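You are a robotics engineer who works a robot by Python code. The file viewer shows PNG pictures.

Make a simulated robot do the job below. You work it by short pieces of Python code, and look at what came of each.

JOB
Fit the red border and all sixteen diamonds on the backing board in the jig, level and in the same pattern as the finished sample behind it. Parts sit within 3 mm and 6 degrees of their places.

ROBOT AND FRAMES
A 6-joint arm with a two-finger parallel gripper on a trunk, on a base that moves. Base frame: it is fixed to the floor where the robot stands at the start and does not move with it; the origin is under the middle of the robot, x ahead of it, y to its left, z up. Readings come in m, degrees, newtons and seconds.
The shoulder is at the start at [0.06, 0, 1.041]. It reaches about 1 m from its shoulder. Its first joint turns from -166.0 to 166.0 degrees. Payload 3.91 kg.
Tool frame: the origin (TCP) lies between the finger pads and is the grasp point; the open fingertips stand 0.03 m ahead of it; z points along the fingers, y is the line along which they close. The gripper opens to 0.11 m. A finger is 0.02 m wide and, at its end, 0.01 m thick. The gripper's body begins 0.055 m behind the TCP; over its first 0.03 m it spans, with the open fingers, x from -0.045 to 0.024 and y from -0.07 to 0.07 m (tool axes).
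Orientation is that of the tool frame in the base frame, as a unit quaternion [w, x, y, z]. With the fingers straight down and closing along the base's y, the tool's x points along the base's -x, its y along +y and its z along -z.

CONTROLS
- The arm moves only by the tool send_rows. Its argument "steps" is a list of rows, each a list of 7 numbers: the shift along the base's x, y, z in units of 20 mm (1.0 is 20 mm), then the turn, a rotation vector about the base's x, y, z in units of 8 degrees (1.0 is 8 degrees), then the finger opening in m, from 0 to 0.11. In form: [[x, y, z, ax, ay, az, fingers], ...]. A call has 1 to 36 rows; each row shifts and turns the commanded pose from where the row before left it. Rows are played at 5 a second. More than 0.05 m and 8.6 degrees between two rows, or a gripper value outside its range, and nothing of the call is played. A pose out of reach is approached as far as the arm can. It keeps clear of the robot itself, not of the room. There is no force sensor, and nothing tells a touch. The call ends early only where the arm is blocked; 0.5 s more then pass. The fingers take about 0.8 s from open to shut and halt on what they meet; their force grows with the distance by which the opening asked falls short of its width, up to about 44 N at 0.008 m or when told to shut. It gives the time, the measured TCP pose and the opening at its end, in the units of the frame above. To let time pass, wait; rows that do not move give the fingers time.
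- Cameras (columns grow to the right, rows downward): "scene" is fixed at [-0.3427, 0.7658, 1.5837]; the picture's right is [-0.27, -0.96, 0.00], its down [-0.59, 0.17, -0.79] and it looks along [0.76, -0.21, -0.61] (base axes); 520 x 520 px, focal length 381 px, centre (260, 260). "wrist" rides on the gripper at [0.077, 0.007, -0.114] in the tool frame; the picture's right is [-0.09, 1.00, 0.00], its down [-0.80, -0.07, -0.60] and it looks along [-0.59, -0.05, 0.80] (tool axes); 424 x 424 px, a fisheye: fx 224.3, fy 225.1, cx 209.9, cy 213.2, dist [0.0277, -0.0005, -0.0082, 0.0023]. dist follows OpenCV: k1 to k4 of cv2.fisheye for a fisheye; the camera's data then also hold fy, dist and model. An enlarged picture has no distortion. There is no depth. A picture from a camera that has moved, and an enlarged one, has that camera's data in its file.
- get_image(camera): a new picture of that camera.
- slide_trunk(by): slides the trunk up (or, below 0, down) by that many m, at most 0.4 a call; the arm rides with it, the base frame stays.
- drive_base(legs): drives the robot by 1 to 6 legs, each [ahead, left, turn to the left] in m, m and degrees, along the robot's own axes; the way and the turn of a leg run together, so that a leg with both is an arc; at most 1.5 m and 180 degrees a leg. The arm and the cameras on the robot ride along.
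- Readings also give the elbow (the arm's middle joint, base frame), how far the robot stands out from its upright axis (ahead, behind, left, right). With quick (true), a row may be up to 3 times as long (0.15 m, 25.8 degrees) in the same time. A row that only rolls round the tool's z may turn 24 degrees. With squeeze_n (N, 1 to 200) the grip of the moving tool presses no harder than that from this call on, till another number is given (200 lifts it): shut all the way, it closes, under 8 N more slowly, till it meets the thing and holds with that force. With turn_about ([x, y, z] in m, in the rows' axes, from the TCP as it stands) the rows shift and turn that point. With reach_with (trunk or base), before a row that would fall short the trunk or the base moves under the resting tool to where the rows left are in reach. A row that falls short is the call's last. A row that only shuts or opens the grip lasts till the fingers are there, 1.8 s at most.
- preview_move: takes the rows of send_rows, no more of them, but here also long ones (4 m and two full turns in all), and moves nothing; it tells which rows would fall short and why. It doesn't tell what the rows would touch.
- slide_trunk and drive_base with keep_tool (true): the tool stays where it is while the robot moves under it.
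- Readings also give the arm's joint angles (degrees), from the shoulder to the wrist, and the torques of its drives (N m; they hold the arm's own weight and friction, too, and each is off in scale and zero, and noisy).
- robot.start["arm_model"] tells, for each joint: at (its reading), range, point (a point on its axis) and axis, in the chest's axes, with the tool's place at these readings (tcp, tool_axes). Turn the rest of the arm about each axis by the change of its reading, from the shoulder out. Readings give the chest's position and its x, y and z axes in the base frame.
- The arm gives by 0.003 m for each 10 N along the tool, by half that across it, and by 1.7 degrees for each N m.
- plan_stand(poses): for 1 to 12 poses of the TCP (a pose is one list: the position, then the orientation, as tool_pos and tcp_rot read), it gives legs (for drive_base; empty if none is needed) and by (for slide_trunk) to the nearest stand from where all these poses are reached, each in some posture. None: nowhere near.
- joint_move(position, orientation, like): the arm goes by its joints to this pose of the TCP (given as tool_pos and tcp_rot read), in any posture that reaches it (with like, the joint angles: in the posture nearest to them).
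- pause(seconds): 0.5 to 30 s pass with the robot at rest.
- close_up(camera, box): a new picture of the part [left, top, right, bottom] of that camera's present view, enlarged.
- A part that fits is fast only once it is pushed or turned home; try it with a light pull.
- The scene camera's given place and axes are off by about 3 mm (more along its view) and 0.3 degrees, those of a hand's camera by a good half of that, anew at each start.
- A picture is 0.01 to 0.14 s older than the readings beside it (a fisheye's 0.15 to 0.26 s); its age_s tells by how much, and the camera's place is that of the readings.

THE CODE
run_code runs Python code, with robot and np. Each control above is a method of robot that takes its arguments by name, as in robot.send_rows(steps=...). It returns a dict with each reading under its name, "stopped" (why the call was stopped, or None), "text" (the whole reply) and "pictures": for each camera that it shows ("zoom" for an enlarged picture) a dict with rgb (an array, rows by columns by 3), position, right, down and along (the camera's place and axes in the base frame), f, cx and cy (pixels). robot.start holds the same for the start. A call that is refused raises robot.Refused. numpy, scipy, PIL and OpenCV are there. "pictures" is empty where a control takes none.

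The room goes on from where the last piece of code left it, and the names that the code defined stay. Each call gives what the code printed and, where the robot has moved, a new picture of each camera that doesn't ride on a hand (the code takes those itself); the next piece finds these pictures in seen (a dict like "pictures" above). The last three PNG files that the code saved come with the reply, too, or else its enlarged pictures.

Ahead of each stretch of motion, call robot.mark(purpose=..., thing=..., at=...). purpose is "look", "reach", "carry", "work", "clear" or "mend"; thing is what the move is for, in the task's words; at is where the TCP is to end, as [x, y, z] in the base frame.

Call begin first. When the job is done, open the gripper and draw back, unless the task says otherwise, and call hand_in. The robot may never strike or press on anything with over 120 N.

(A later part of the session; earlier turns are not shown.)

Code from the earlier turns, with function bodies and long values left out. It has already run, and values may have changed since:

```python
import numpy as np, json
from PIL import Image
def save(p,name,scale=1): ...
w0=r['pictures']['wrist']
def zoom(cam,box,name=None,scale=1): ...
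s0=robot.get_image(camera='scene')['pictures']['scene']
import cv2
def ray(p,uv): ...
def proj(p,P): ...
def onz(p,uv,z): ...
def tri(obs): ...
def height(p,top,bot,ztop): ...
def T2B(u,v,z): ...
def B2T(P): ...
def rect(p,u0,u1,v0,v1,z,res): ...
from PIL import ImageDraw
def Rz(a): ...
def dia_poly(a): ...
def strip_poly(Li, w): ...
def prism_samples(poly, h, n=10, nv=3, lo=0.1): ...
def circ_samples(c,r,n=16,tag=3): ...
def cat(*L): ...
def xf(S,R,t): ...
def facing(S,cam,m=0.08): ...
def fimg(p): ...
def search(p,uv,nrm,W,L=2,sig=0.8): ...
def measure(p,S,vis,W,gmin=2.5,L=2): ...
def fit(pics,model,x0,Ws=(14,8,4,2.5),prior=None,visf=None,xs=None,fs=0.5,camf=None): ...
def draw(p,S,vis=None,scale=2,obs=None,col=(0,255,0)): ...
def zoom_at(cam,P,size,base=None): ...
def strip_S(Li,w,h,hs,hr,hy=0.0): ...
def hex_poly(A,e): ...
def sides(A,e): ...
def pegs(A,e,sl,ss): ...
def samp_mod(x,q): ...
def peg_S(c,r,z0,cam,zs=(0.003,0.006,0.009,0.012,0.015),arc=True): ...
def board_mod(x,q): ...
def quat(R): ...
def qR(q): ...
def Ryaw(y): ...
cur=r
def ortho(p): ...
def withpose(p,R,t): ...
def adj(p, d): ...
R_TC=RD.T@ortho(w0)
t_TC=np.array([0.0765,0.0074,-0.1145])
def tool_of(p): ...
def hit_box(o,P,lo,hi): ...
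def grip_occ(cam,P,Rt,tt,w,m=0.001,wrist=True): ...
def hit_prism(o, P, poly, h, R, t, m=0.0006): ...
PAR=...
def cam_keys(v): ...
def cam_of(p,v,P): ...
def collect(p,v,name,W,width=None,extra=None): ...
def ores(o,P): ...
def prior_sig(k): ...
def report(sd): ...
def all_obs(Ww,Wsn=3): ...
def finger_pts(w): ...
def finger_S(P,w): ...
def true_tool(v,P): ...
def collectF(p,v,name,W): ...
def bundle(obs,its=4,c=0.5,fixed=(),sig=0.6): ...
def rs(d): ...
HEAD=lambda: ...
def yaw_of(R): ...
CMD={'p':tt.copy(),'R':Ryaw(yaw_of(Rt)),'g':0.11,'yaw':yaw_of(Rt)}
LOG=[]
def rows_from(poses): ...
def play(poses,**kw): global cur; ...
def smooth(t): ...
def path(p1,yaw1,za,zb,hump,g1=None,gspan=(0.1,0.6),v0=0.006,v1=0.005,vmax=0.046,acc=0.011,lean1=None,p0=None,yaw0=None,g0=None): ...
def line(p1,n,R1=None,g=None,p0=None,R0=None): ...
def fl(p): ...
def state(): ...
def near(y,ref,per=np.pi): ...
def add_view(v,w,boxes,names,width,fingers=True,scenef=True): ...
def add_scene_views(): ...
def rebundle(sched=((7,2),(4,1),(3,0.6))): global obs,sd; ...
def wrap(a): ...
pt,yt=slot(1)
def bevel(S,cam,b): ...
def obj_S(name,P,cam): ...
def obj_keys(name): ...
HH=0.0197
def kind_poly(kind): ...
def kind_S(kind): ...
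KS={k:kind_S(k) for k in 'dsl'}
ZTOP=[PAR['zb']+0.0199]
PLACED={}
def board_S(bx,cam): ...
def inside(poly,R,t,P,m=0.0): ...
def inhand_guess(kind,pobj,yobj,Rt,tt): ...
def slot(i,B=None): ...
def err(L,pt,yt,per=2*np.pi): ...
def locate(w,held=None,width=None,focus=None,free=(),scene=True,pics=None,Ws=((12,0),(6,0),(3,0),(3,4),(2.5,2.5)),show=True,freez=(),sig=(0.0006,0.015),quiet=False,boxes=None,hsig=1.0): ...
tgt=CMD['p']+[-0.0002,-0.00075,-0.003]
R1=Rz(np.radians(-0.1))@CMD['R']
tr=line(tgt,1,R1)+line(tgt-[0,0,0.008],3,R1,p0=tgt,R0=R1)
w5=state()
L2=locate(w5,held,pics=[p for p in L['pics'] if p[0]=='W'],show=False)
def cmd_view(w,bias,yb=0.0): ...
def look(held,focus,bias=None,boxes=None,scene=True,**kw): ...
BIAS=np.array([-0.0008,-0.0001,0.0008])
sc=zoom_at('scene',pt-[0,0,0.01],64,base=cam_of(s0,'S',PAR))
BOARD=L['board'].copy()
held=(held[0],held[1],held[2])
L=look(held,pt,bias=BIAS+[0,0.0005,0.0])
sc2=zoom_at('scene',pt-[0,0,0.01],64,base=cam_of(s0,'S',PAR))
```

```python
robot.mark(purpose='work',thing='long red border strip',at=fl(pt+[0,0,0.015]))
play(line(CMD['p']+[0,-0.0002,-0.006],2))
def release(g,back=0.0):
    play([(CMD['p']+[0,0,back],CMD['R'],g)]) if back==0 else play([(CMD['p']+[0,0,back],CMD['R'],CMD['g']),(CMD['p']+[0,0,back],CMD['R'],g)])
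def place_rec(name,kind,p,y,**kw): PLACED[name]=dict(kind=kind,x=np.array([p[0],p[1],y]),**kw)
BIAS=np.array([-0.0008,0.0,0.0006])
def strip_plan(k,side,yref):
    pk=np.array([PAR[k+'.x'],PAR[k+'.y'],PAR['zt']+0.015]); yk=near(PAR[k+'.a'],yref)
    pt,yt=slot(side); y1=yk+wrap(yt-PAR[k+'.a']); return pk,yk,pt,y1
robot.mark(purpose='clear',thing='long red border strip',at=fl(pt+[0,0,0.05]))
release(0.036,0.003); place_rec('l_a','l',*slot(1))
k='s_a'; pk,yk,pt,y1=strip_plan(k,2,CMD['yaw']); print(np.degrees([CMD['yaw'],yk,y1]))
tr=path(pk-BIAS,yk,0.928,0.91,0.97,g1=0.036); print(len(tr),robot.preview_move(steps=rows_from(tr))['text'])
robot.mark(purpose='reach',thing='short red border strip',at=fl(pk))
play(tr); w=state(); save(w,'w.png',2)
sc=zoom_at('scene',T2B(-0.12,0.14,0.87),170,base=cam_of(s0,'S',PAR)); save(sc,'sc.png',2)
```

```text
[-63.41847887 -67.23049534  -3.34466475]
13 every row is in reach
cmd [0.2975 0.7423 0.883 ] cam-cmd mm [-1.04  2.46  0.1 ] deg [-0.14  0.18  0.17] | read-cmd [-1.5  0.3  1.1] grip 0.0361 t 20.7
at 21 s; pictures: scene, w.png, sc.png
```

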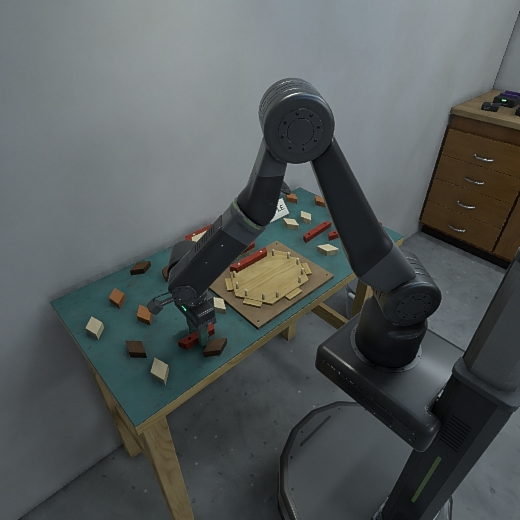

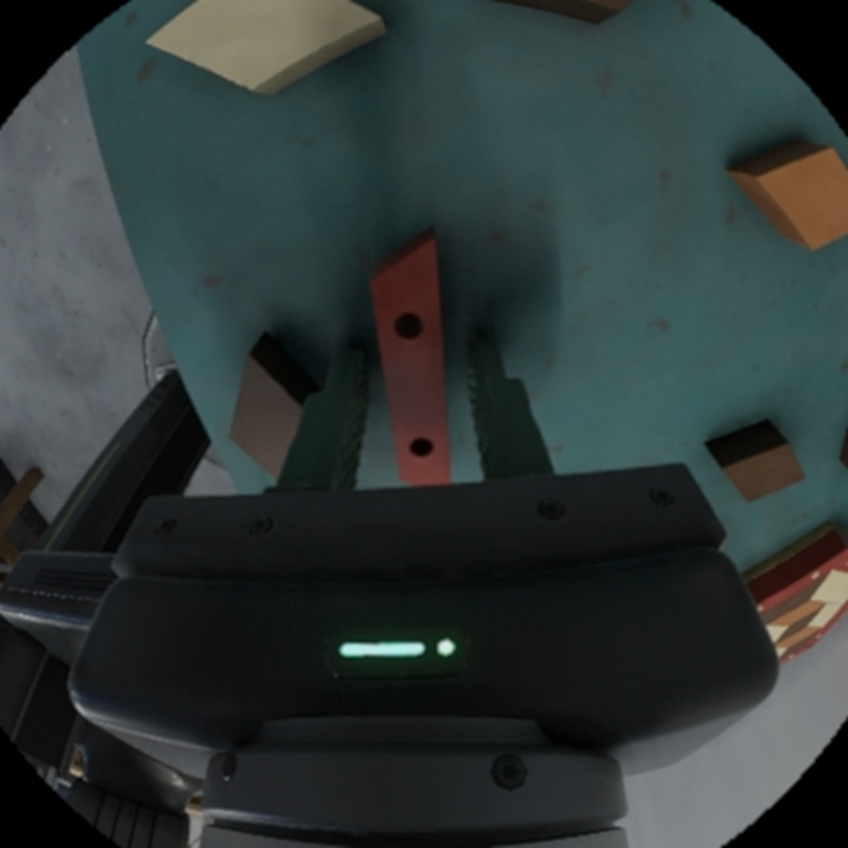

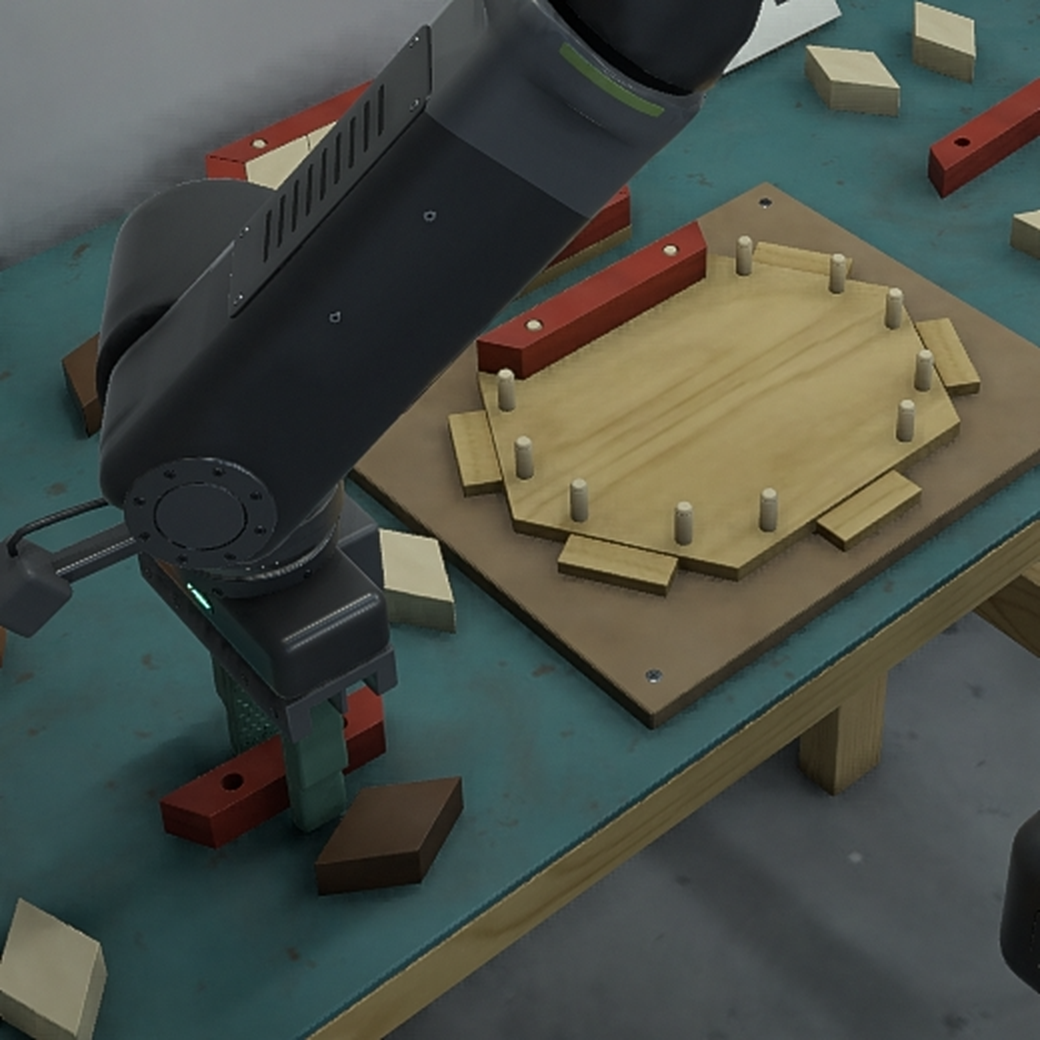

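```python
def grip_carry_strip(k,side,pk,yk,thing):
    global held,pt,yt,L
    play([(CMD['p'],CMD['R'],0.0)],squeeze_n=30); assert 0.016<cur['grip_width']<0.022,cur['grip_width']
    held=inhand_guess(k[0],np.array([PAR[k+'.x'],PAR[k+'.y'],PAR['zt']]),PAR[k+'.a'],Ryaw(yk),pk)
    pt,yt=slot(side); y1=CMD['yaw']+wrap(yt-PAR[k+'.a'])
    tr=path(pt+[0,0,0.015+0.020+0.004]-BIAS,y1,0.92,0.94,0.965); pv=robot.preview_move(steps=rows_from(tr))['text']; assert 'every row' in pv,pv
    robot.mark(purpose='carry',thing=thing,at=fl(pt+[0,0,0.015]))
    play(tr)
    L=look(held,pt+[0,0,0.01],free=list(PLACED),sig=(0.0003,0.004)); err(L,*slot(side,L['board'])); show_parts(L)
def show_parts(L):
    for n_,(R,t) in L['parts'].items():
        X=PLACED[n_]['x']; print('  ',n_,'moved mm',((t[:2]-X[:2])*1000).round(2),'deg',np.degrees(wrap(np.arctan2(R[1,0],R[0,0])-X[2])).round(2),'dz',round((t[2]-ZTOP[0])*1000,2),'sd',(L['psd'][n_]*[1000,1000,57.3,1000]).round(2))
grip_carry_strip('s_a',2,pk,yk,'short red border strip')
```

```text
fit {'W:H': (126, 0.38), 'W:B': (92, 0.24), 'S:B': (325, 0.19), 'S:H': (167, 0.24), 'S:P': (137, 0.28)} board shift [-0.06  0.03] 0.0
 tool-cmd mm [-0.57  0.62  1.59] deg [-0.07  0.03  0.11] view noise [ 0.64  0.75 -0.71]
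 in hand mm [-0.52  0.06 15.22] moved deg [-0.27 -0.07 -0.  ] tilt deg [-0.05 -0.19]
 top-target mm [ 0.81  0.6  24.76] bottom xy [0.82 0.67] yaw 0.11
   l_a moved mm [-0.21 -0.06] deg -0.04 dz -0.0 sd [0.15 0.23 0.18 0.01]
at 25 s; pictures: scene, loc.png
```

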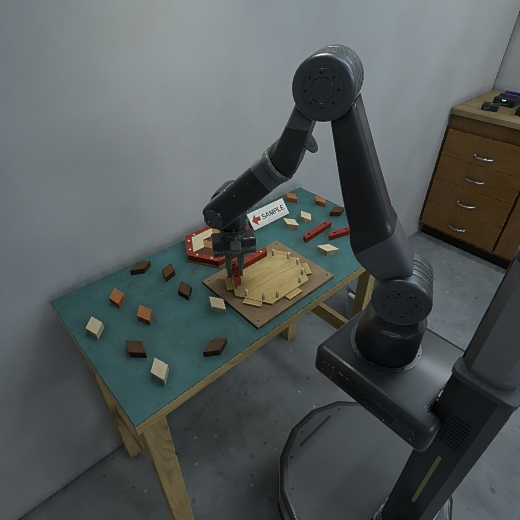

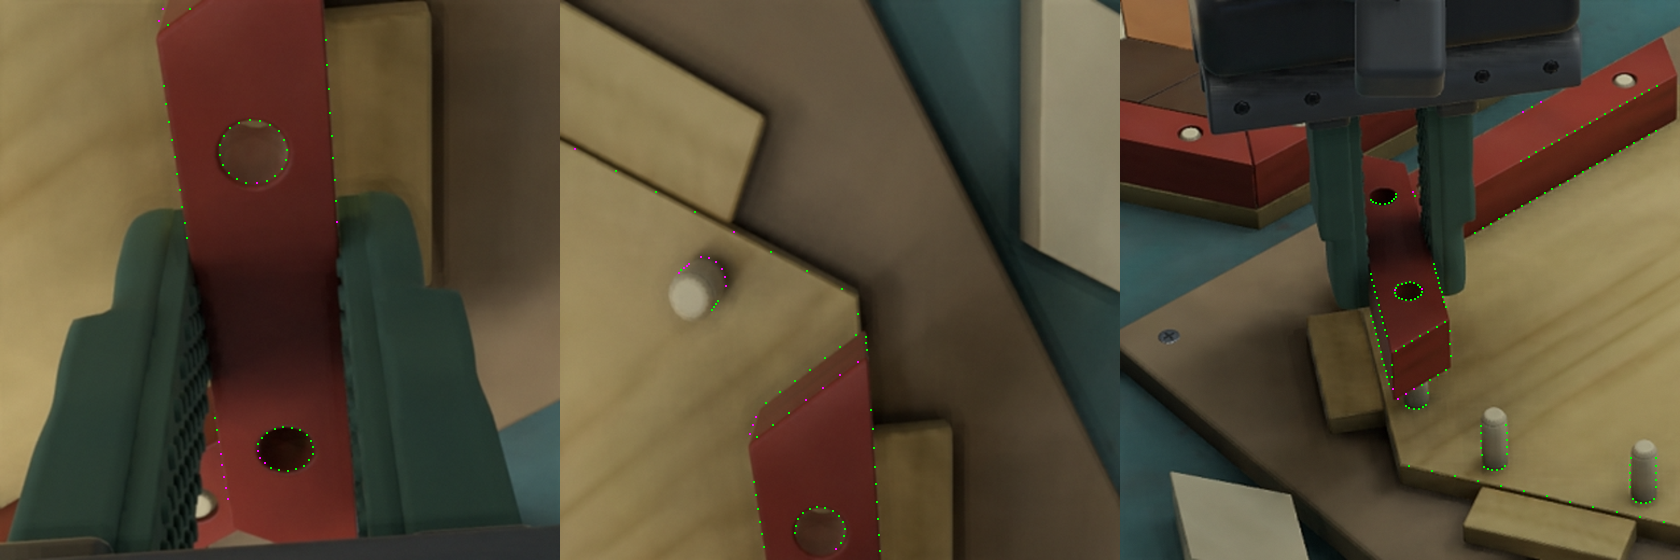

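```python
def seat_strip(side,thing):
    global L,BOARD,held
    BOARD=L['board'].copy(); pt,yt=slot(side); R,t=L['held']; y=np.arctan2(R[1,0],R[0,0]); held=L['inhand']
    e=(t-R[:,2]*HH*0.7)-pt; out=np.array([-np.sin(yt),np.cos(yt),0])*0.0001
    b=L['tool'][1]-CMD['p']; dy=-wrap(y-yt); gap=t[2]-pt[2]
    p1=CMD['p']+[out[0]-e[0],out[1]-e[1],-0.0015]; R1=Rz(dy)@CMD['R']
    p2=np.r_[p1[:2],CMD['p'][2]-gap-0.002]
    tr=[(p1,R1,CMD['g']),(p1-[0,0,0.002],R1,CMD['g']),(p1-[0,0,0.005],R1,CMD['g'])]; tr+=line(p2,4,R1,p0=tr[-1][0],R0=R1)
    robot.mark(purpose='work',thing=thing,at=fl(pt+[0,0,0.015]))
    play(tr); print(cur['joint torques'])
    L=look(held,pt,bias=b+[0,0,0.002],free=list(PLACED),sig=(0.0003,0.004)); err(L,*slot(side,L['board'])); show_parts(L)
seat_strip(2,'short red border strip')
```

```text
[-0.65, -15.38, -1.13, -3.03, -0.21, 0.04, -0.02]
 fit {'W:H': (121, 0.48), 'W:B': (79, 0.38), 'S:B': (309, 0.2), 'S:H': (118, 0.48), 'S:P': (32, 0.2)} board shift [-0.15 -0.01] 0.08
 tool-cmd mm [-1.05  0.06  4.19] deg [-0.15  0.06  0.07] view noise [-0.4   0.14 -0.71]
 in hand mm [-0.62  0.07 15.39] moved deg [-0.06 -0.51 -0.03] tilt deg [-0.53 -0.14]
 top-target mm [-0.1  -0.5   0.44] bottom xy [ 0.08 -0.45] yaw -0.08
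   l_a moved mm [-0.05 -0.03] deg -0.0 dz -0.0 sd [0.25 0.29 0.23 0.01]
at 27 s; pictures: scene, loc.png
```

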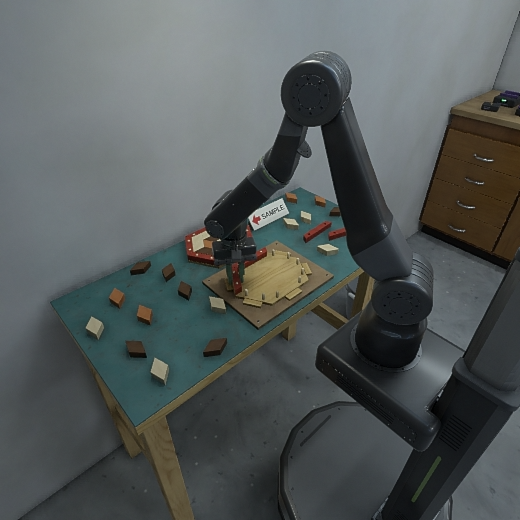

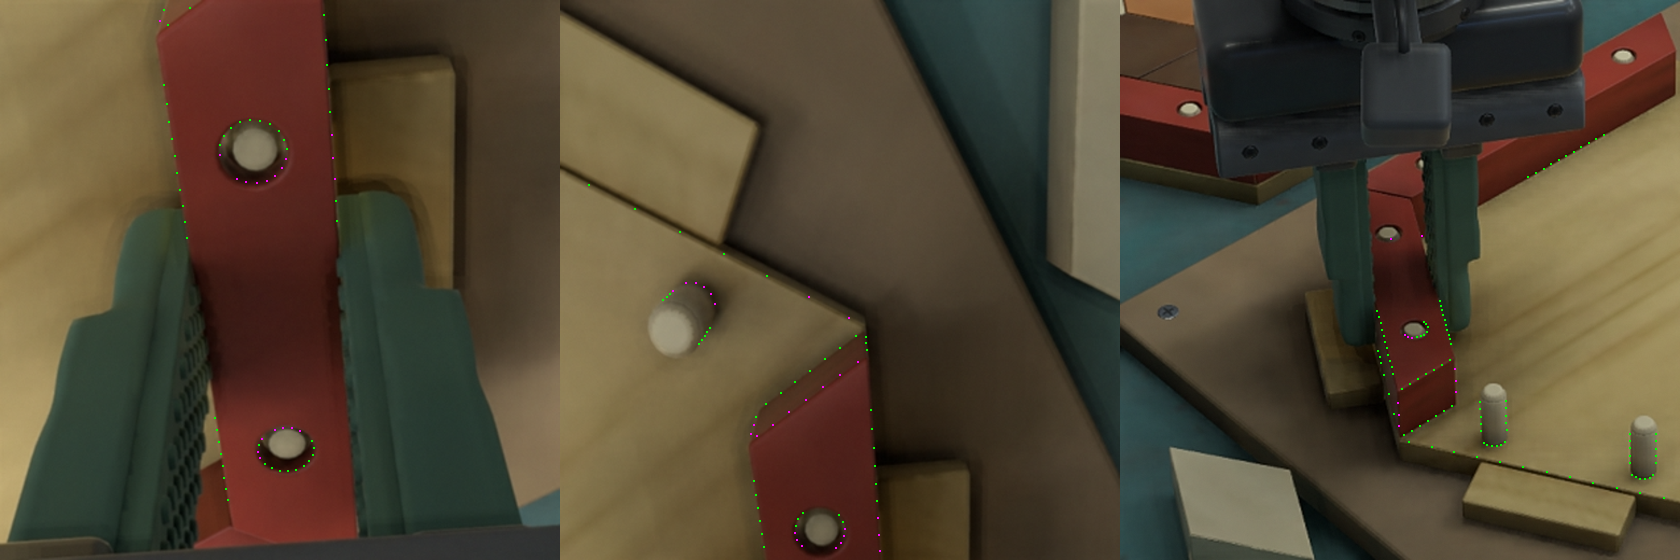

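```python
def let_go_strip(k,side,thing,nudge=0.0004):
    global BOARD
    BOARD=L['board'].copy(); pt,yt=slot(side); out=np.array([-np.sin(yt),np.cos(yt),0])
    robot.mark(purpose='clear',thing=thing,at=fl(pt+[0,0,0.05]))
    p=CMD['p']+[0,0,0.002]+out*nudge
    play([(p,CMD['R'],CMD['g']),(p,CMD['R'],0.036)]); place_rec(k,k[0],pt,yt,side=side)
def reach_strip(k,side,yref,thing):
    global pk,yk
    pk,yk,pt,y1=strip_plan(k,side,yref); print('yaws',np.degrees(np.array([CMD['yaw'],yk,y1])-HEAD()).round(1))
    tr=path(pk-BIAS,yk,0.928,0.91,0.965,g1=0.036); pv=robot.preview_move(steps=rows_from(tr))['text']; assert 'every row' in pv,pv
    robot.mark(purpose='reach',thing=thing,at=fl(pk)); play(tr)
PLACED['l_a']['side']=1
BIAS=np.array([-0.0008,0.0002,0.001])
let_go_strip('s_a',2,'short red border strip',0.0006)
reach_strip('l_b',4,HEAD()-np.pi/2,'long red border strip')
w=state(); save(w,'w.png',2)
sc=zoom('scene',[215,235,325,345]); save(sc,'sc.png',2)
```

```text
yaws [-30.  -86.8 -89.8]
cmd [0.6483 0.2863 0.8826] cam-cmd mm [-2.05  0.96 -0.01] deg [0.21 0.08 0.03] | read-cmd [-2.  -0.3  0.5] grip 0.0361 t 31.4
at 31 s; pictures: scene, w.png, sc.png
```

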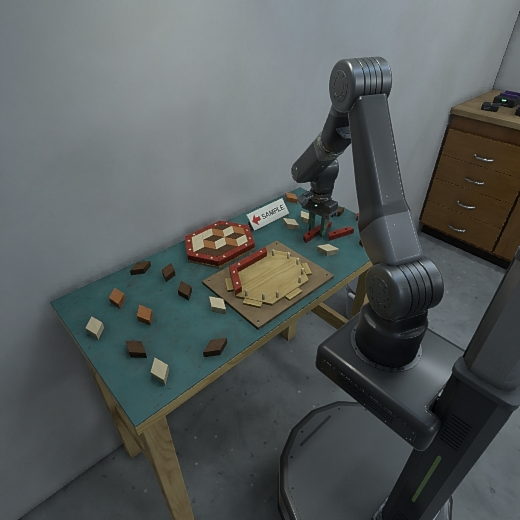

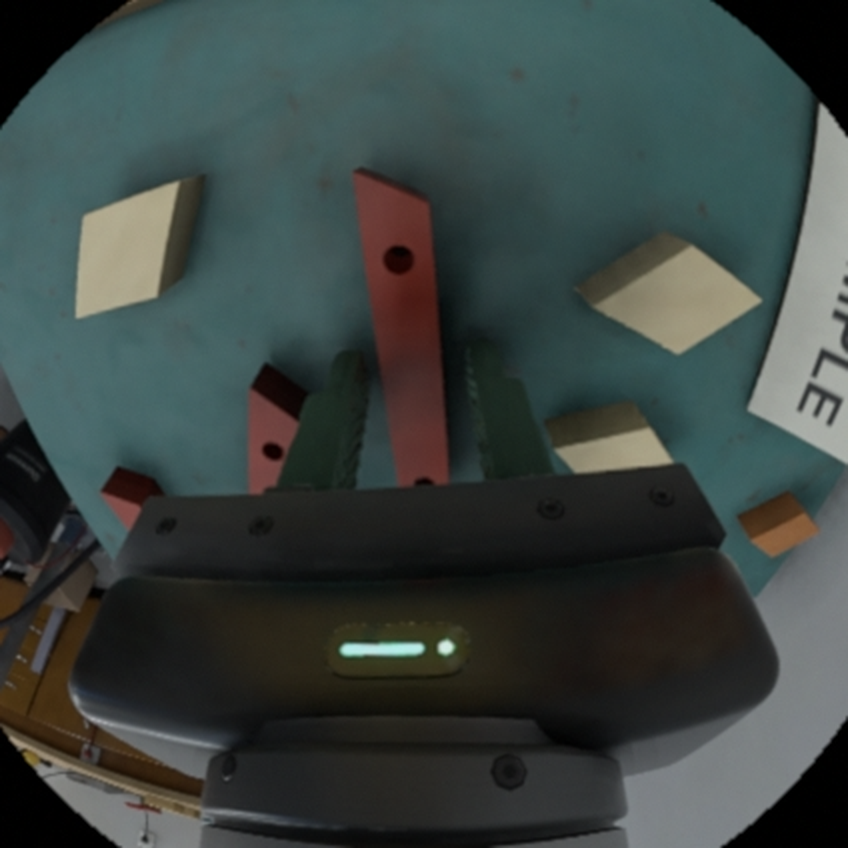

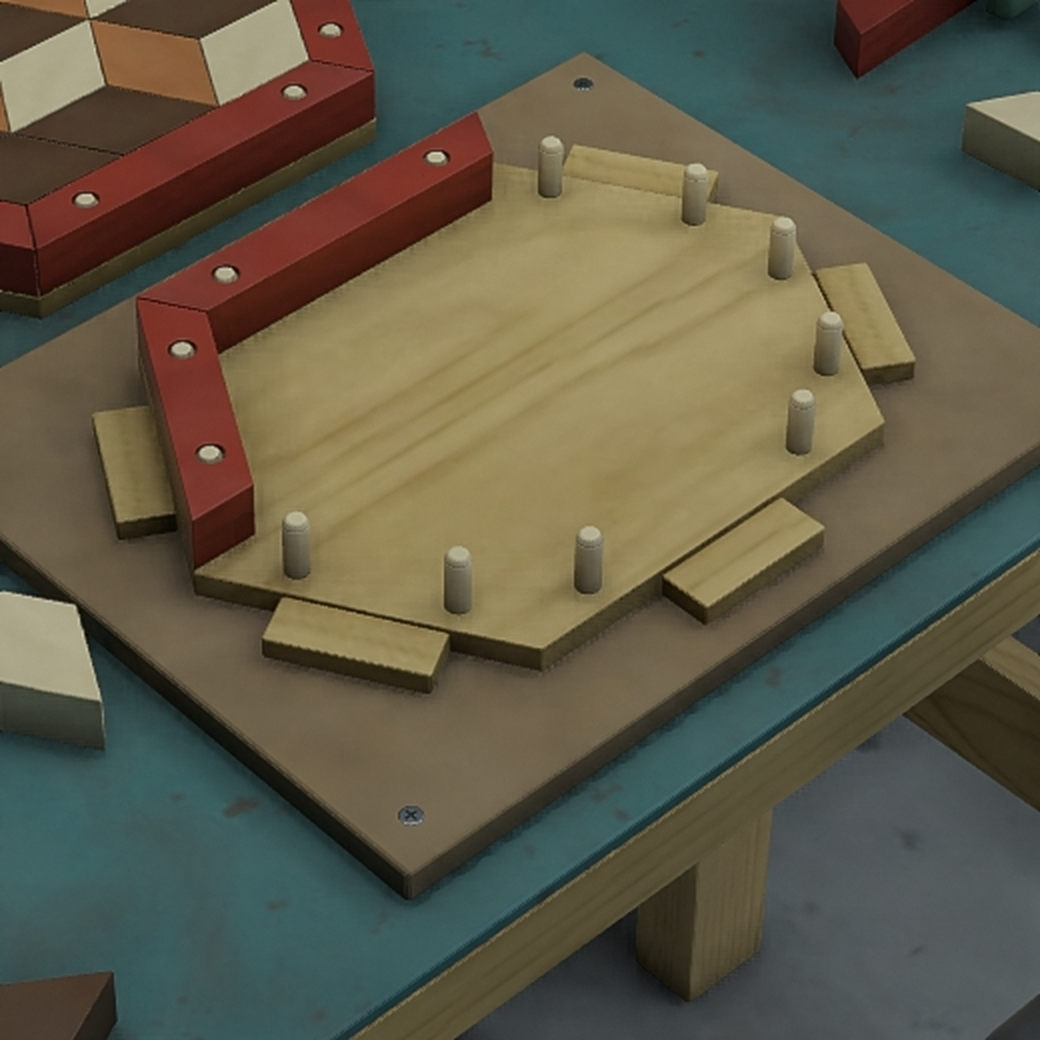

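```python
def grip_occ(cam,P,Rt,tt,w,m=0.001,wrist=True):
    o=Rt.T@(cam-tt); Q=(P-tt)@Rt; occ=np.zeros(len(P),bool)
    for s in(1,-1):
        for (z0,z1,t,xw) in((0.004,0.03+m,0.011,0.0103),(-0.06,0.006,0.018,0.0108)):
            ys=sorted([s*(w/2-m*0.5),s*(w/2+t+m)])
            occ|=hit_box(o,Q,np.array([-xw-m,ys[0],z0]),np.array([xw+m,ys[1],z1]))
    occ|=hit_box(o,Q,np.array([-0.026,-0.061,-0.105]),np.array([0.0255,0.061,-0.053]))
    occ|=hit_box(o,Q,np.array([-0.047,-0.03,-0.11]),np.array([0,0.03,-0.058]))
    if not wrist: occ|=hit_box(o,Q,np.array([-0.04,-0.04,-0.25]),np.array([0.04,0.04,-0.1]))
    return occ
def survey(free=None,freez=(),sig=(0.0005,0.01),commit=True,quiet=False):
    global BOARD
    free=list(PLACED) if free is None else free
    pics=[('S',zoom('scene',b)) for b in([222,244,292,314],[250,238,320,308])]
    w=dict(w0)|cmd_view(w0,BIAS)
    Ls=locate(w,None,pics=pics,free=free,freez=freez,Ws=((0,4),(0,2.5),(0,2)),sig=sig,show=False,quiet=True)
    if not quiet: print(' survey board shift',((Ls['board']-BOARD)*[1000,1000,57.3]).round(2)); show_parts(Ls)
    if commit: commit_parts(Ls)
    return Ls
def commit_parts(L):
    global BOARD
    BOARD=L['board'].copy()
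    for n_,(R,t) in L['parts'].items(): PLACED[n_]['x']=np.array([t[0],t[1],near(np.arctan2(R[1,0],R[0,0]),PLACED[n_]['x'][2],2*np.pi)])
def strip_offsets():
    for n_,d in PLACED.items():
        if 'side' in d:
            p,y=slot(d['side']); e=Rz(y).T@np.r_[d['x'][:2]-p[:2],0]; print('  ',n_,'along, outward mm',(e[:2]*1000).round(2),'deg',np.degrees(wrap(d['x'][2]-y)).round(2))
survey(freez=list(PLACED)); strip_offsets()
grip_carry_strip('l_b',4,pk,yk,'long red border strip')
```

```text
survey board shift [ 0.03 -0.02  0.01]
   l_a moved mm [-0.07 -0.04] deg 0.07 dz -0.09 sd [0.48 0.22 0.19 0.39]
   s_a moved mm [ 0.   -0.29] deg -0.04 dz -0.08 sd [0.48 0.13 0.19 0.53]
   l_a along, outward mm [0.21 0.08] deg -0.02
   s_a along, outward mm [-0.   -0.27] deg -0.04
 fit {'W:H': (93, 0.24), 'W:B': (45, 0.34), 'W:P': (135, 0.22), 'S:B': (190, 0.27), 'S:H': (267, 0.33), 'S:P': (166, 0.31)} board shift [-0.13 -0.11] -0.04
 tool-cmd mm [-0.62  1.62  1.04] deg [ 0.05  0.01 -0.03] view noise [ 0.71 -0.86 -0.77]
 in hand mm [-0.21  0.13 14.67] moved deg [-0.46 -0.42  0.06] tilt deg [-0.59  0.11]
 top-target mm [ 0.54  1.36 24.37] bottom xy [0.74 1.32] yaw -0.05
   l_a moved mm [-0.08 -0.2 ] deg -0.08 dz -0.0 sd [0.18 0.23 0.16 0.01]
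   s_a moved mm [-0.02  0.1 ] deg 0.02 dz 0.0 sd [0.17 0.07 0.11 0.01]
at 37 s; pictures: scene, loc.png
```

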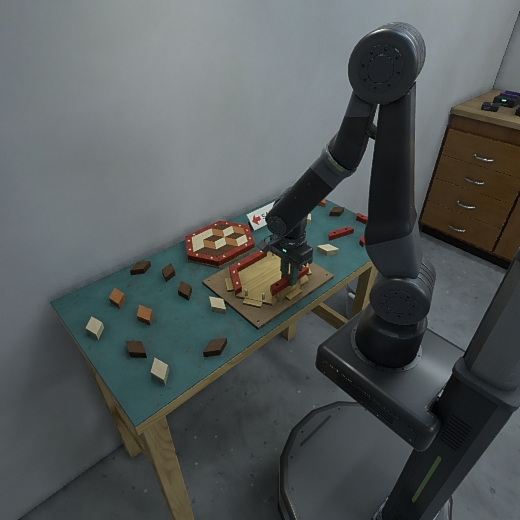

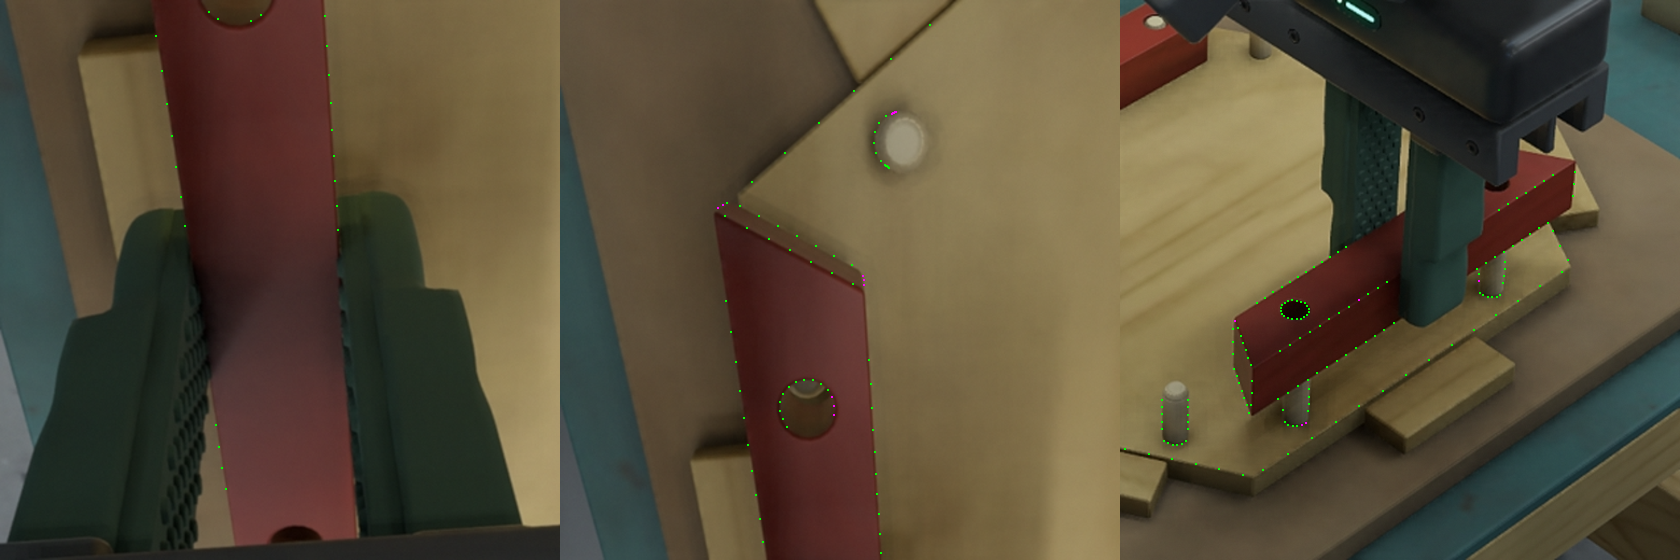

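```python
def align(pt,yt,dz,per=2*np.pi,frac=0.7,n=2):
    """shift the held part over pt (xy, yaw) while sinking by dz; returns the present bias"""
    global held
    R,t=L['held']; y=np.arctan2(R[1,0],R[0,0]); held=L['inhand']; e=(t-R[:,2]*HH*frac)-pt; b=L['tool'][1]-CMD['p']
    R1=Rz(-(y-near(yt,y,per)))@CMD['R']; play(line(CMD['p']+[-e[0],-e[1],-dz],n,R1)); return b
commit_parts(L); pt,yt=slot(4)
b=align(pt,yt,0.002)
L=look(held,pt+[0,0,0.01],bias=b,free=list(PLACED),sig=(0.0002,0.003),show=False); err(L,*slot(4,L['board'])); show_parts(L)
```

```text
fit {'W:H': (92, 0.31), 'W:B': (37, 0.58), 'W:P': (123, 0.21), 'S:B': (176, 0.28), 'S:H': (265, 0.28), 'S:P': (166, 0.38)} board shift [-0.12  0.03] -0.0
 tool-cmd mm [-0.4   1.03  2.08] deg [ 0.18 -0.08  0.05] view noise [-0.37  1.46 -0.45]
 in hand mm [-4.800e-01 -1.000e-02  1.581e+01] moved deg [-0.15  0.04  0.07] tilt deg [-0.8  -0.12]
 top-target mm [ 0.22 -0.86 22.27] bottom xy [ 0.5  -0.82] yaw 0.02
   l_a moved mm [ 0.04 -0.02] deg 0.0 dz 0.0 sd [0.14 0.18 0.14 0.01]
   s_a moved mm [-0.02 -0.16] deg 0.07 dz -0.0 sd [0.16 0.07 0.1  0.01]
at 38 s; pictures: scene, 198_zoom.png, 199_zoom.png, 200_zoom.png
```

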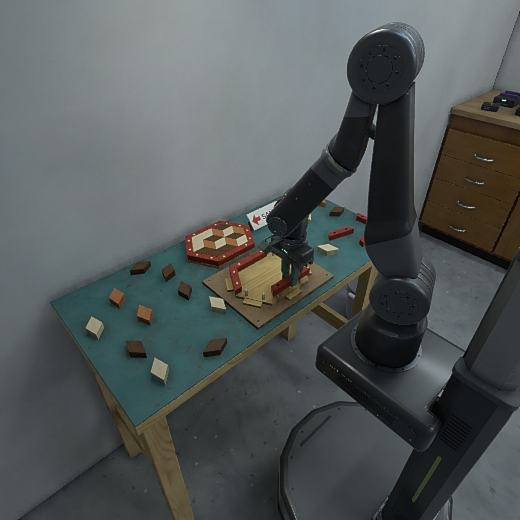

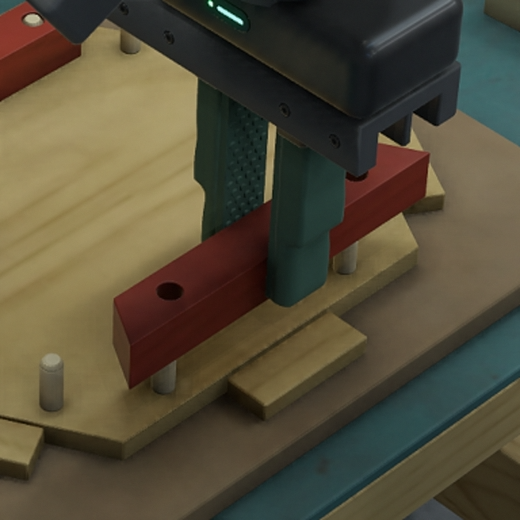

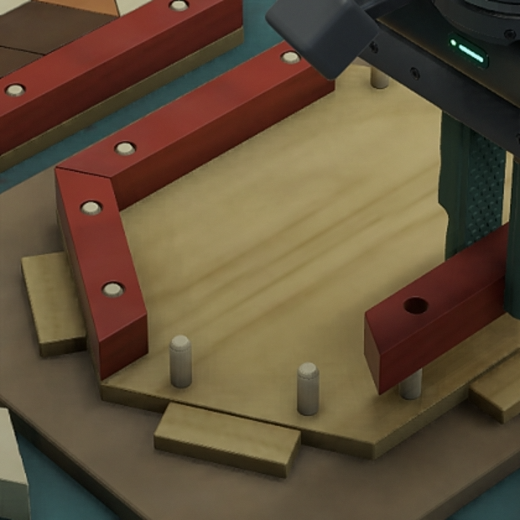

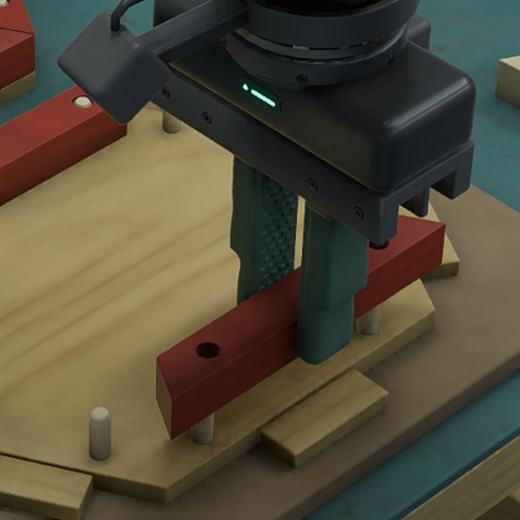

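```python
Lold=L
L=look(held,pt+[0,0,0.01],bias=b,free=list(PLACED),sig=(0.0002,0.003),show=True); err(L,*slot(4,L['board']))
for (c,p),(c2,p2) in zip(Lold['pics'],L['pics']):
    a_=cv2.cvtColor(np.asarray(p['rgb']).astype(np.uint8),cv2.COLOR_RGB2GRAY).astype(np.float32); b_=cv2.cvtColor(np.asarray(p2['rgb']).astype(np.uint8),cv2.COLOR_RGB2GRAY).astype(np.float32)
    print(c,round(p['f']),p['cx'],p['cy'],p.get('age_s'),p2.get('age_s'),np.round(cv2.phaseCorrelate(a_,b_)[0],2),np.abs(a_-b_).mean().round(2))
for o in L['ob']:
    print(o['c'],[i for i,(c,p) in enumerate(L['pics']) if p is o['p']],o['n'],len(o['r']),np.median(np.abs(o['r'])).round(2))
print((L['sd'][:15]*1000).round(2))
for hs in (1.0,):
    L2=locate(L['w'],held,pics=[p for p in L['pics'] if p[0]=='W'],show=False,free=list(PLACED),sig=(0.0002,0.003)); err(L2,*slot(4,L2['board']))
```

```text
fit {'W:H': (93, 0.33), 'W:B': (35, 0.35), 'W:P': (123, 0.18), 'S:B': (176, 0.27), 'S:H': (266, 0.28), 'S:P': (166, 0.38)} board shift [-0.12  0.03] -0.0
 tool-cmd mm [-0.39  1.04  2.07] deg [ 0.18 -0.08  0.06] view noise [-0.37  1.46 -0.44]
 in hand mm [-0.47 -0.02 15.81] moved deg [-0.17  0.04  0.07] tilt deg [-0.82 -0.13]
 top-target mm [ 0.23 -0.86 22.26] bottom xy [ 0.51 -0.81] yaw 0.02
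W 817 211.3 302.9 0.197 0.197 [0.   0.01] 7.69
W 605 211.4 541.1 0.197 0.197 [-0.01 -0.  ] 3.27
W 668 544.3 297.9 0.197 0.197 [ 0. -0.] 9.48
W 663 -120.4 315.9 0.197 0.197 [ 0.02 -0.  ] 14.61
W 415 454.5 533.7 0.197 0.197 [ 0. -0.] 3.33
W 414 -31.4 533.6 0.197 0.197 [ 0.01 -0.01] 7.74
S 3098 23.6 86.9 0.028 0.028 [-0.01 -0.01] 0.76
S 2832 282.3 118.9 0.028 0.028 [-0. -0.] 0.76
S 2832 74.3 163.4 0.028 0.028 [ 0.   -0.01] 0.76
W [0] H 26 0.24
W [1] B 13 0.9
W [1] H 51 0.34
W [3] l_a 20 0.43
W [4] H 16 0.28
W [5] B 22 0.15
W [5] l_a 27 0.18
W [5] s_a 76 0.16
S [6] B 56 0.3
S [6] H 95 0.28
S [7] B 62 0.32
S [7] H 76 0.33
S [7] l_a 55 0.32
S [7] s_a 100 0.5
S [8] B 58 0.19
S [8] H 95 0.26
S [8] l_a 11 0.16
[0.35 0.31 0.33 2.03 1.67 1.69 0.1  0.07 0.33 5.28 3.45 1.77 0.09 0.1
 1.09]
 fit {'W:H': (92, 0.18), 'W:B': (44, 0.31), 'W:P': (124, 0.18)} board shift [ 0.01 -0.02] 0.01
 tool-cmd mm [0.08 1.76 1.56] deg [ 0.07 -0.02 -0.05] view noise [ 0.7   0.56 -0.33]
 in hand mm [-0.28  0.1  14.97] moved deg [-0.   -0.14 -0.01] tilt deg [-0.69  0.22]
 top-target mm [ 0.56  0.13 22.59] bottom xy [0.8  0.05] yaw -0.02
at 38 s; pictures: loc.png
```

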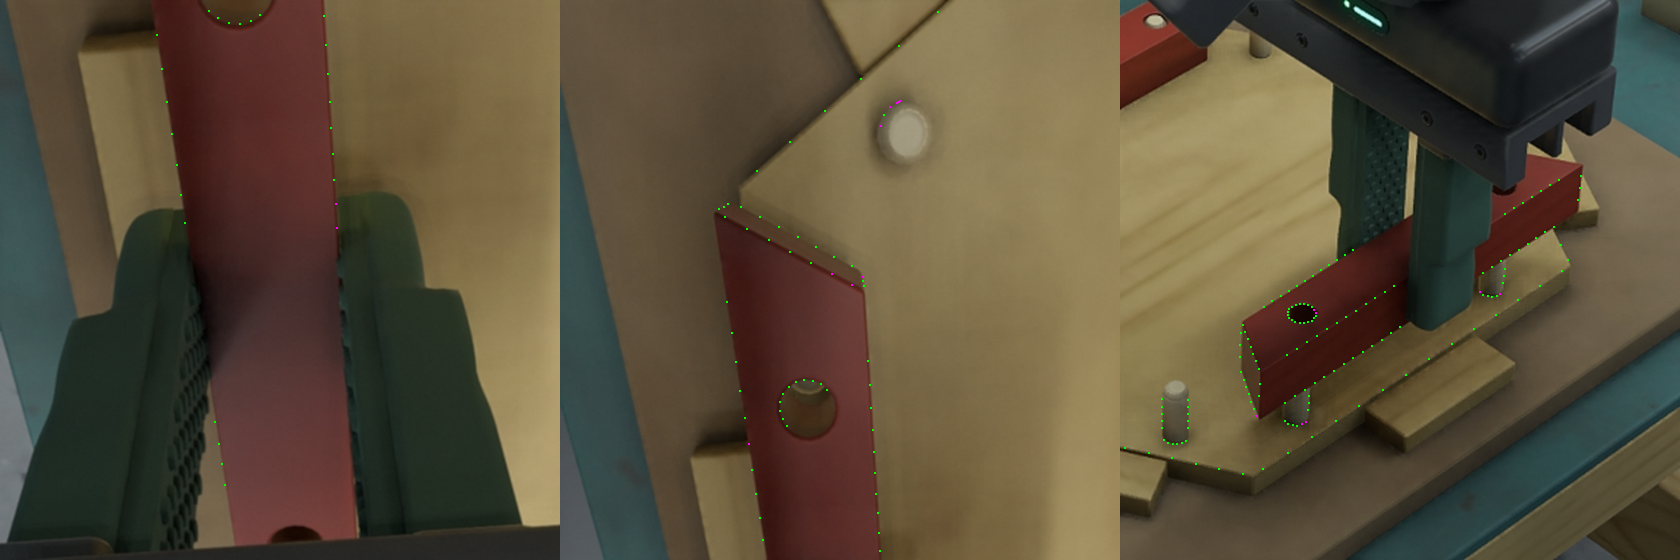

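```python
pz=zoom('wrist',[178,108,228,158]); 
ims=[]
for LL in (L,L2):
    q=dict(pz)|{k:LL['wcam'][k] for k in('position','right','down','along')}
    B_=LL['board']; Pg=pegs(0.04,PAR['ep'],0.088,0.048); im=Image.fromarray(np.asarray(pz['rgb']).astype(np.uint8)).resize((848,848),Image.BICUBIC); d=ImageDraw.Draw(im)
    for c in Pg:
        c3=Rz(B_[2])@np.r_[c,0]+[B_[0],B_[1],PAR['zb']+0.020]
        for rr,dz,col in((0.0027,0,(0,255,0)),(0.004,-0.0015,(0,255,255))):
            for u,v in proj(q,circ_samples(c3+[0,0,dz],rr,40)[0])*2: d.rectangle([u-1,v-1,u,v],fill=col)
    R,t=LL['held']
    for s in(1,-1):
        for dz in(0,-0.02):
            for u,v in proj(q,circ_samples([s*0.044,0,dz],0.0042,40)[0]@R.T+t)*2: d.rectangle([u-1,v-1,u,v],fill=(255,255,0))
    ims.append(np.asarray(im))
Image.fromarray(np.hstack(ims)).save('m.png')
# scene-only fit of the held strip at several fixed heights
qs_=[cam_of(p,'S',PAR) for c,p in L['pics'] if c=='S']
Rt,tt=L['tool']; R,t=L['held']; y=np.arctan2(R[1,0],R[0,0]); pt,yt=slot(4,L['board'])
for z in(0.0215,0.0225,0.0235):
    mod=lambda x,q: bevel(xf(KS['l'],Rz(x[2]),[x[0],x[1],ZTOP[0]+z]),q['position'],PAR['b'])
    x,inf=fit(qs_,mod,[t[0],t[1],y],Ws=(4,2.5),visf=lambda S,q,sil:~grip_occ(q['position'],S[0],Rt,tt,0.019,0.002,False),xs=[1e-3,1e-3,1e-2])
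    print(z,((x[:2]-pt[:2])*1000).round(2),np.degrees(wrap(x[2]-yt)).round(2),inf['med'])
```

```text
0.0215 [ 1.1 -1.2] 0.1 0.36373891277056414
0.0225 [ 0.05 -0.83] 0.14 0.35007307671542615
0.0235 [-0.98 -0.44] 0.2 0.3538845372847366
at 38 s; pictures: m.png
```

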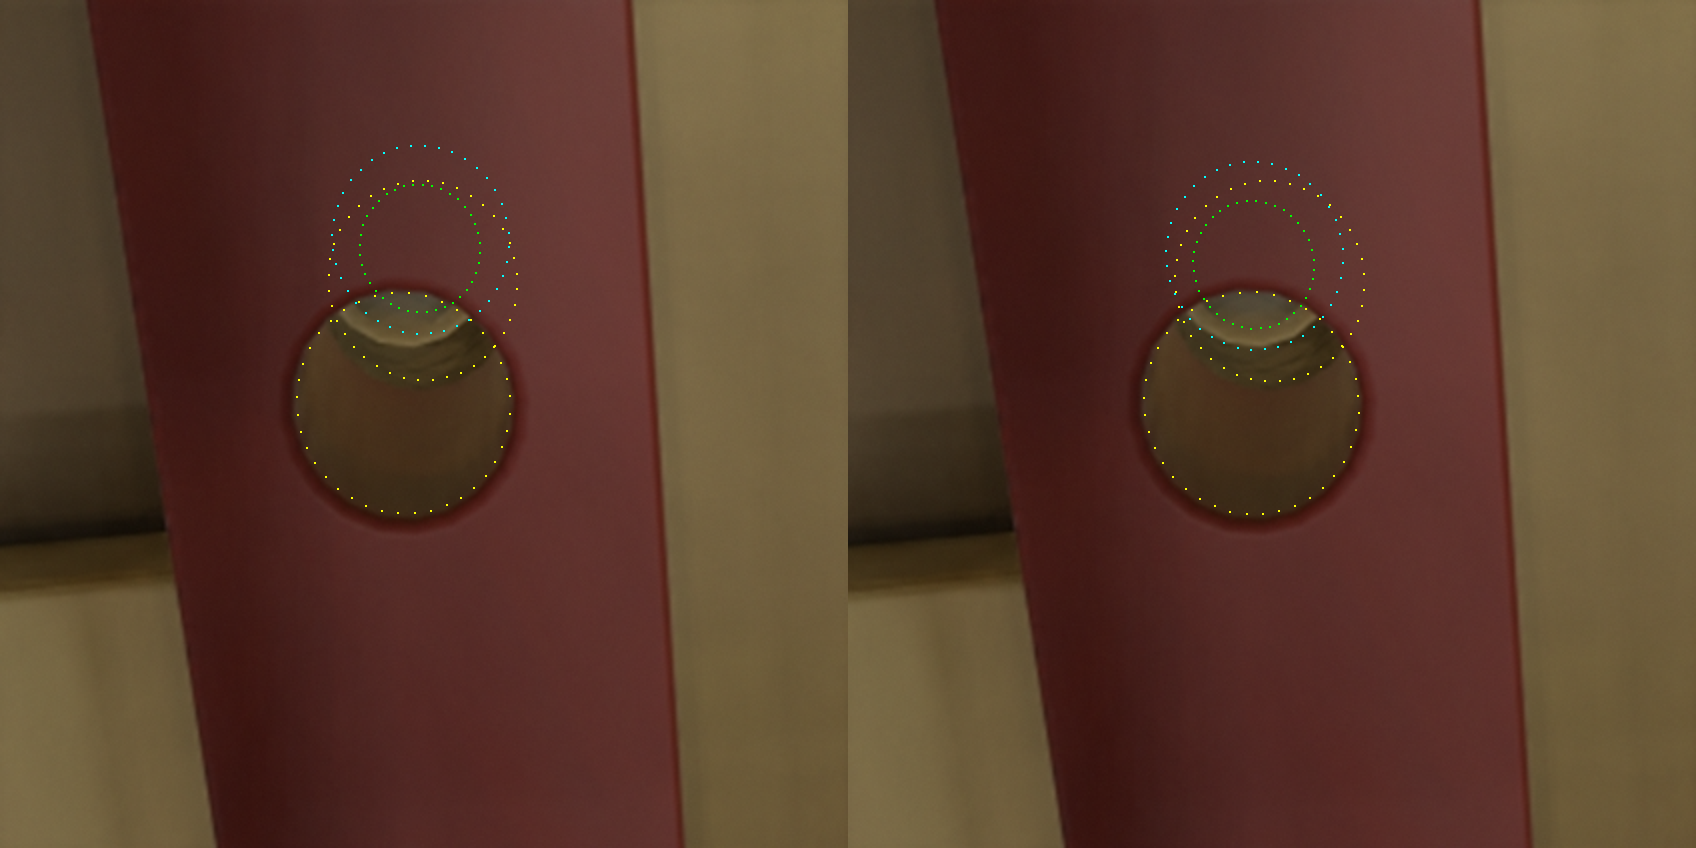

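```python
r=robot.pause(seconds=0.5); print(r['time_s'],cur['time_s'])
Lold=L
L=look(held,pt+[0,0,0.01],bias=b,free=list(PLACED),sig=(0.0002,0.003),show=True); err(L,*slot(4,L['board']))
L2=locate(L['w'],held,pics=[p for p in L['pics'] if p[0]=='W'],show=False,free=list(PLACED),sig=(0.0002,0.003)); err(L2,*slot(4,L2['board']))
```

```text
38.3 37.8
 fit {'W:H': (93, 0.26), 'W:B': (43, 0.28), 'W:P': (116, 0.22), 'S:B': (176, 0.28), 'S:H': (265, 0.27), 'S:P': (166, 0.33)} board shift [-0.05 -0.03] -0.03
 tool-cmd mm [-0.39  0.63  1.29] deg [-0.02 -0.01 -0.12] view noise [0.02 0.91 0.4 ]
 in hand mm [-0.25  0.09 14.81] moved deg [-0.25 -0.04  0.02] tilt deg [-0.85  0.1 ]
 top-target mm [ 0.16 -1.05 22.48] bottom xy [ 0.45 -1.09] yaw -0.08
 fit {'W:H': (93, 0.17), 'W:B': (43, 0.28), 'W:P': (116, 0.16)} board shift [0.03 0.02] 0.01
 tool-cmd mm [-0.29  0.6   1.26] deg [ 0.01  0.01 -0.07] view noise [0.04 1.02 0.47]
 in hand mm [-0.28  0.11 14.95] moved deg [ 0.02 -0.2  -0.02] tilt deg [-0.67  0.35]
 top-target mm [ 0.18 -1.09 22.3 ] bottom xy [ 0.41 -1.21] yaw -0.02
at 38 s; pictures: scene, loc.png
```

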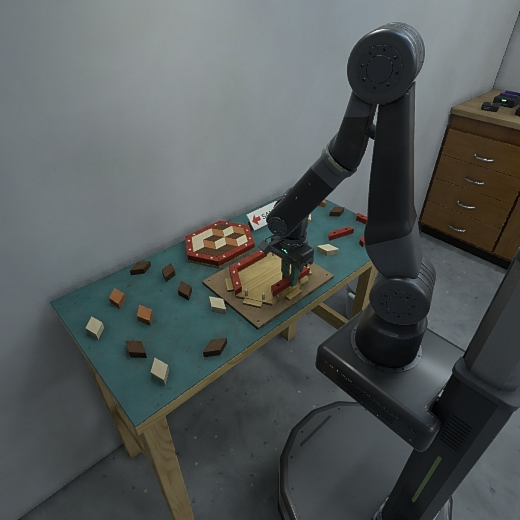

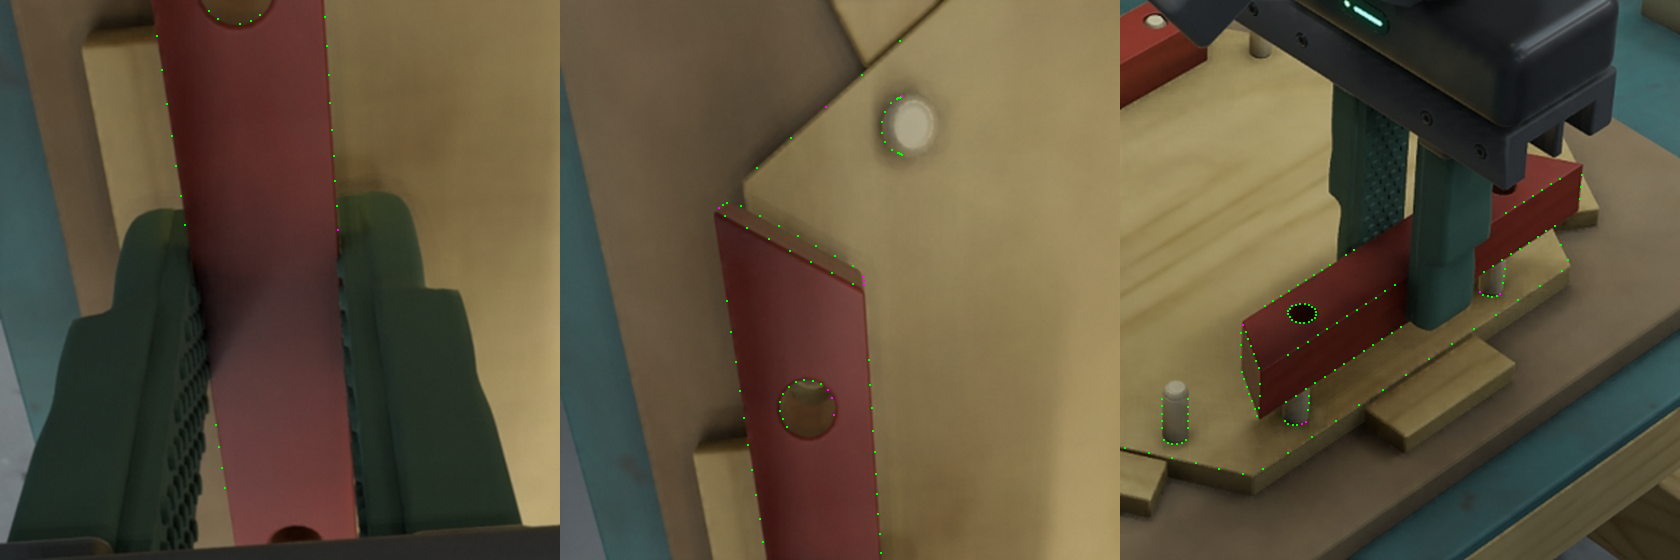

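```python
_look=look
def look(*a,wait=0.5,**k):
    global cur
    if wait: cur=robot.pause(seconds=wait)
    return _look(*a,**k)
commit_parts(L); pt,yt=slot(4)
b=align(pt,yt,0.001)
L=look(held,pt+[0,0,0.01],bias=b,free=list(PLACED),sig=(0.0002,0.003)); err(L,*slot(4,L['board'])); show_parts(L)
```

```text
fit {'W:H': (93, 0.26), 'W:B': (45, 0.39), 'W:P': (114, 0.2), 'S:B': (176, 0.28), 'S:H': (267, 0.28), 'S:P': (163, 0.32)} board shift [-0.01 -0.01] -0.01
 tool-cmd mm [-0.35  0.82  1.28] deg [ 0.02  0.01 -0.17] view noise [ 0.34 -0.09 -0.09]
 in hand mm [-0.25  0.09 14.78] moved deg [-0.16 -0.03 -0.  ] tilt deg [-0.99  0.01]
 top-target mm [-0.17  0.24 21.5 ] bottom xy [0.17 0.24] yaw -0.04
   l_a moved mm [ 0.01 -0.03] deg -0.01 dz 0.0 sd [0.15 0.17 0.14 0.01]
   s_a moved mm [ 0. -0.] deg 0.0 dz 0.0 sd [0.14 0.07 0.11 0.01]
at 40 s; pictures: scene, loc.png
```

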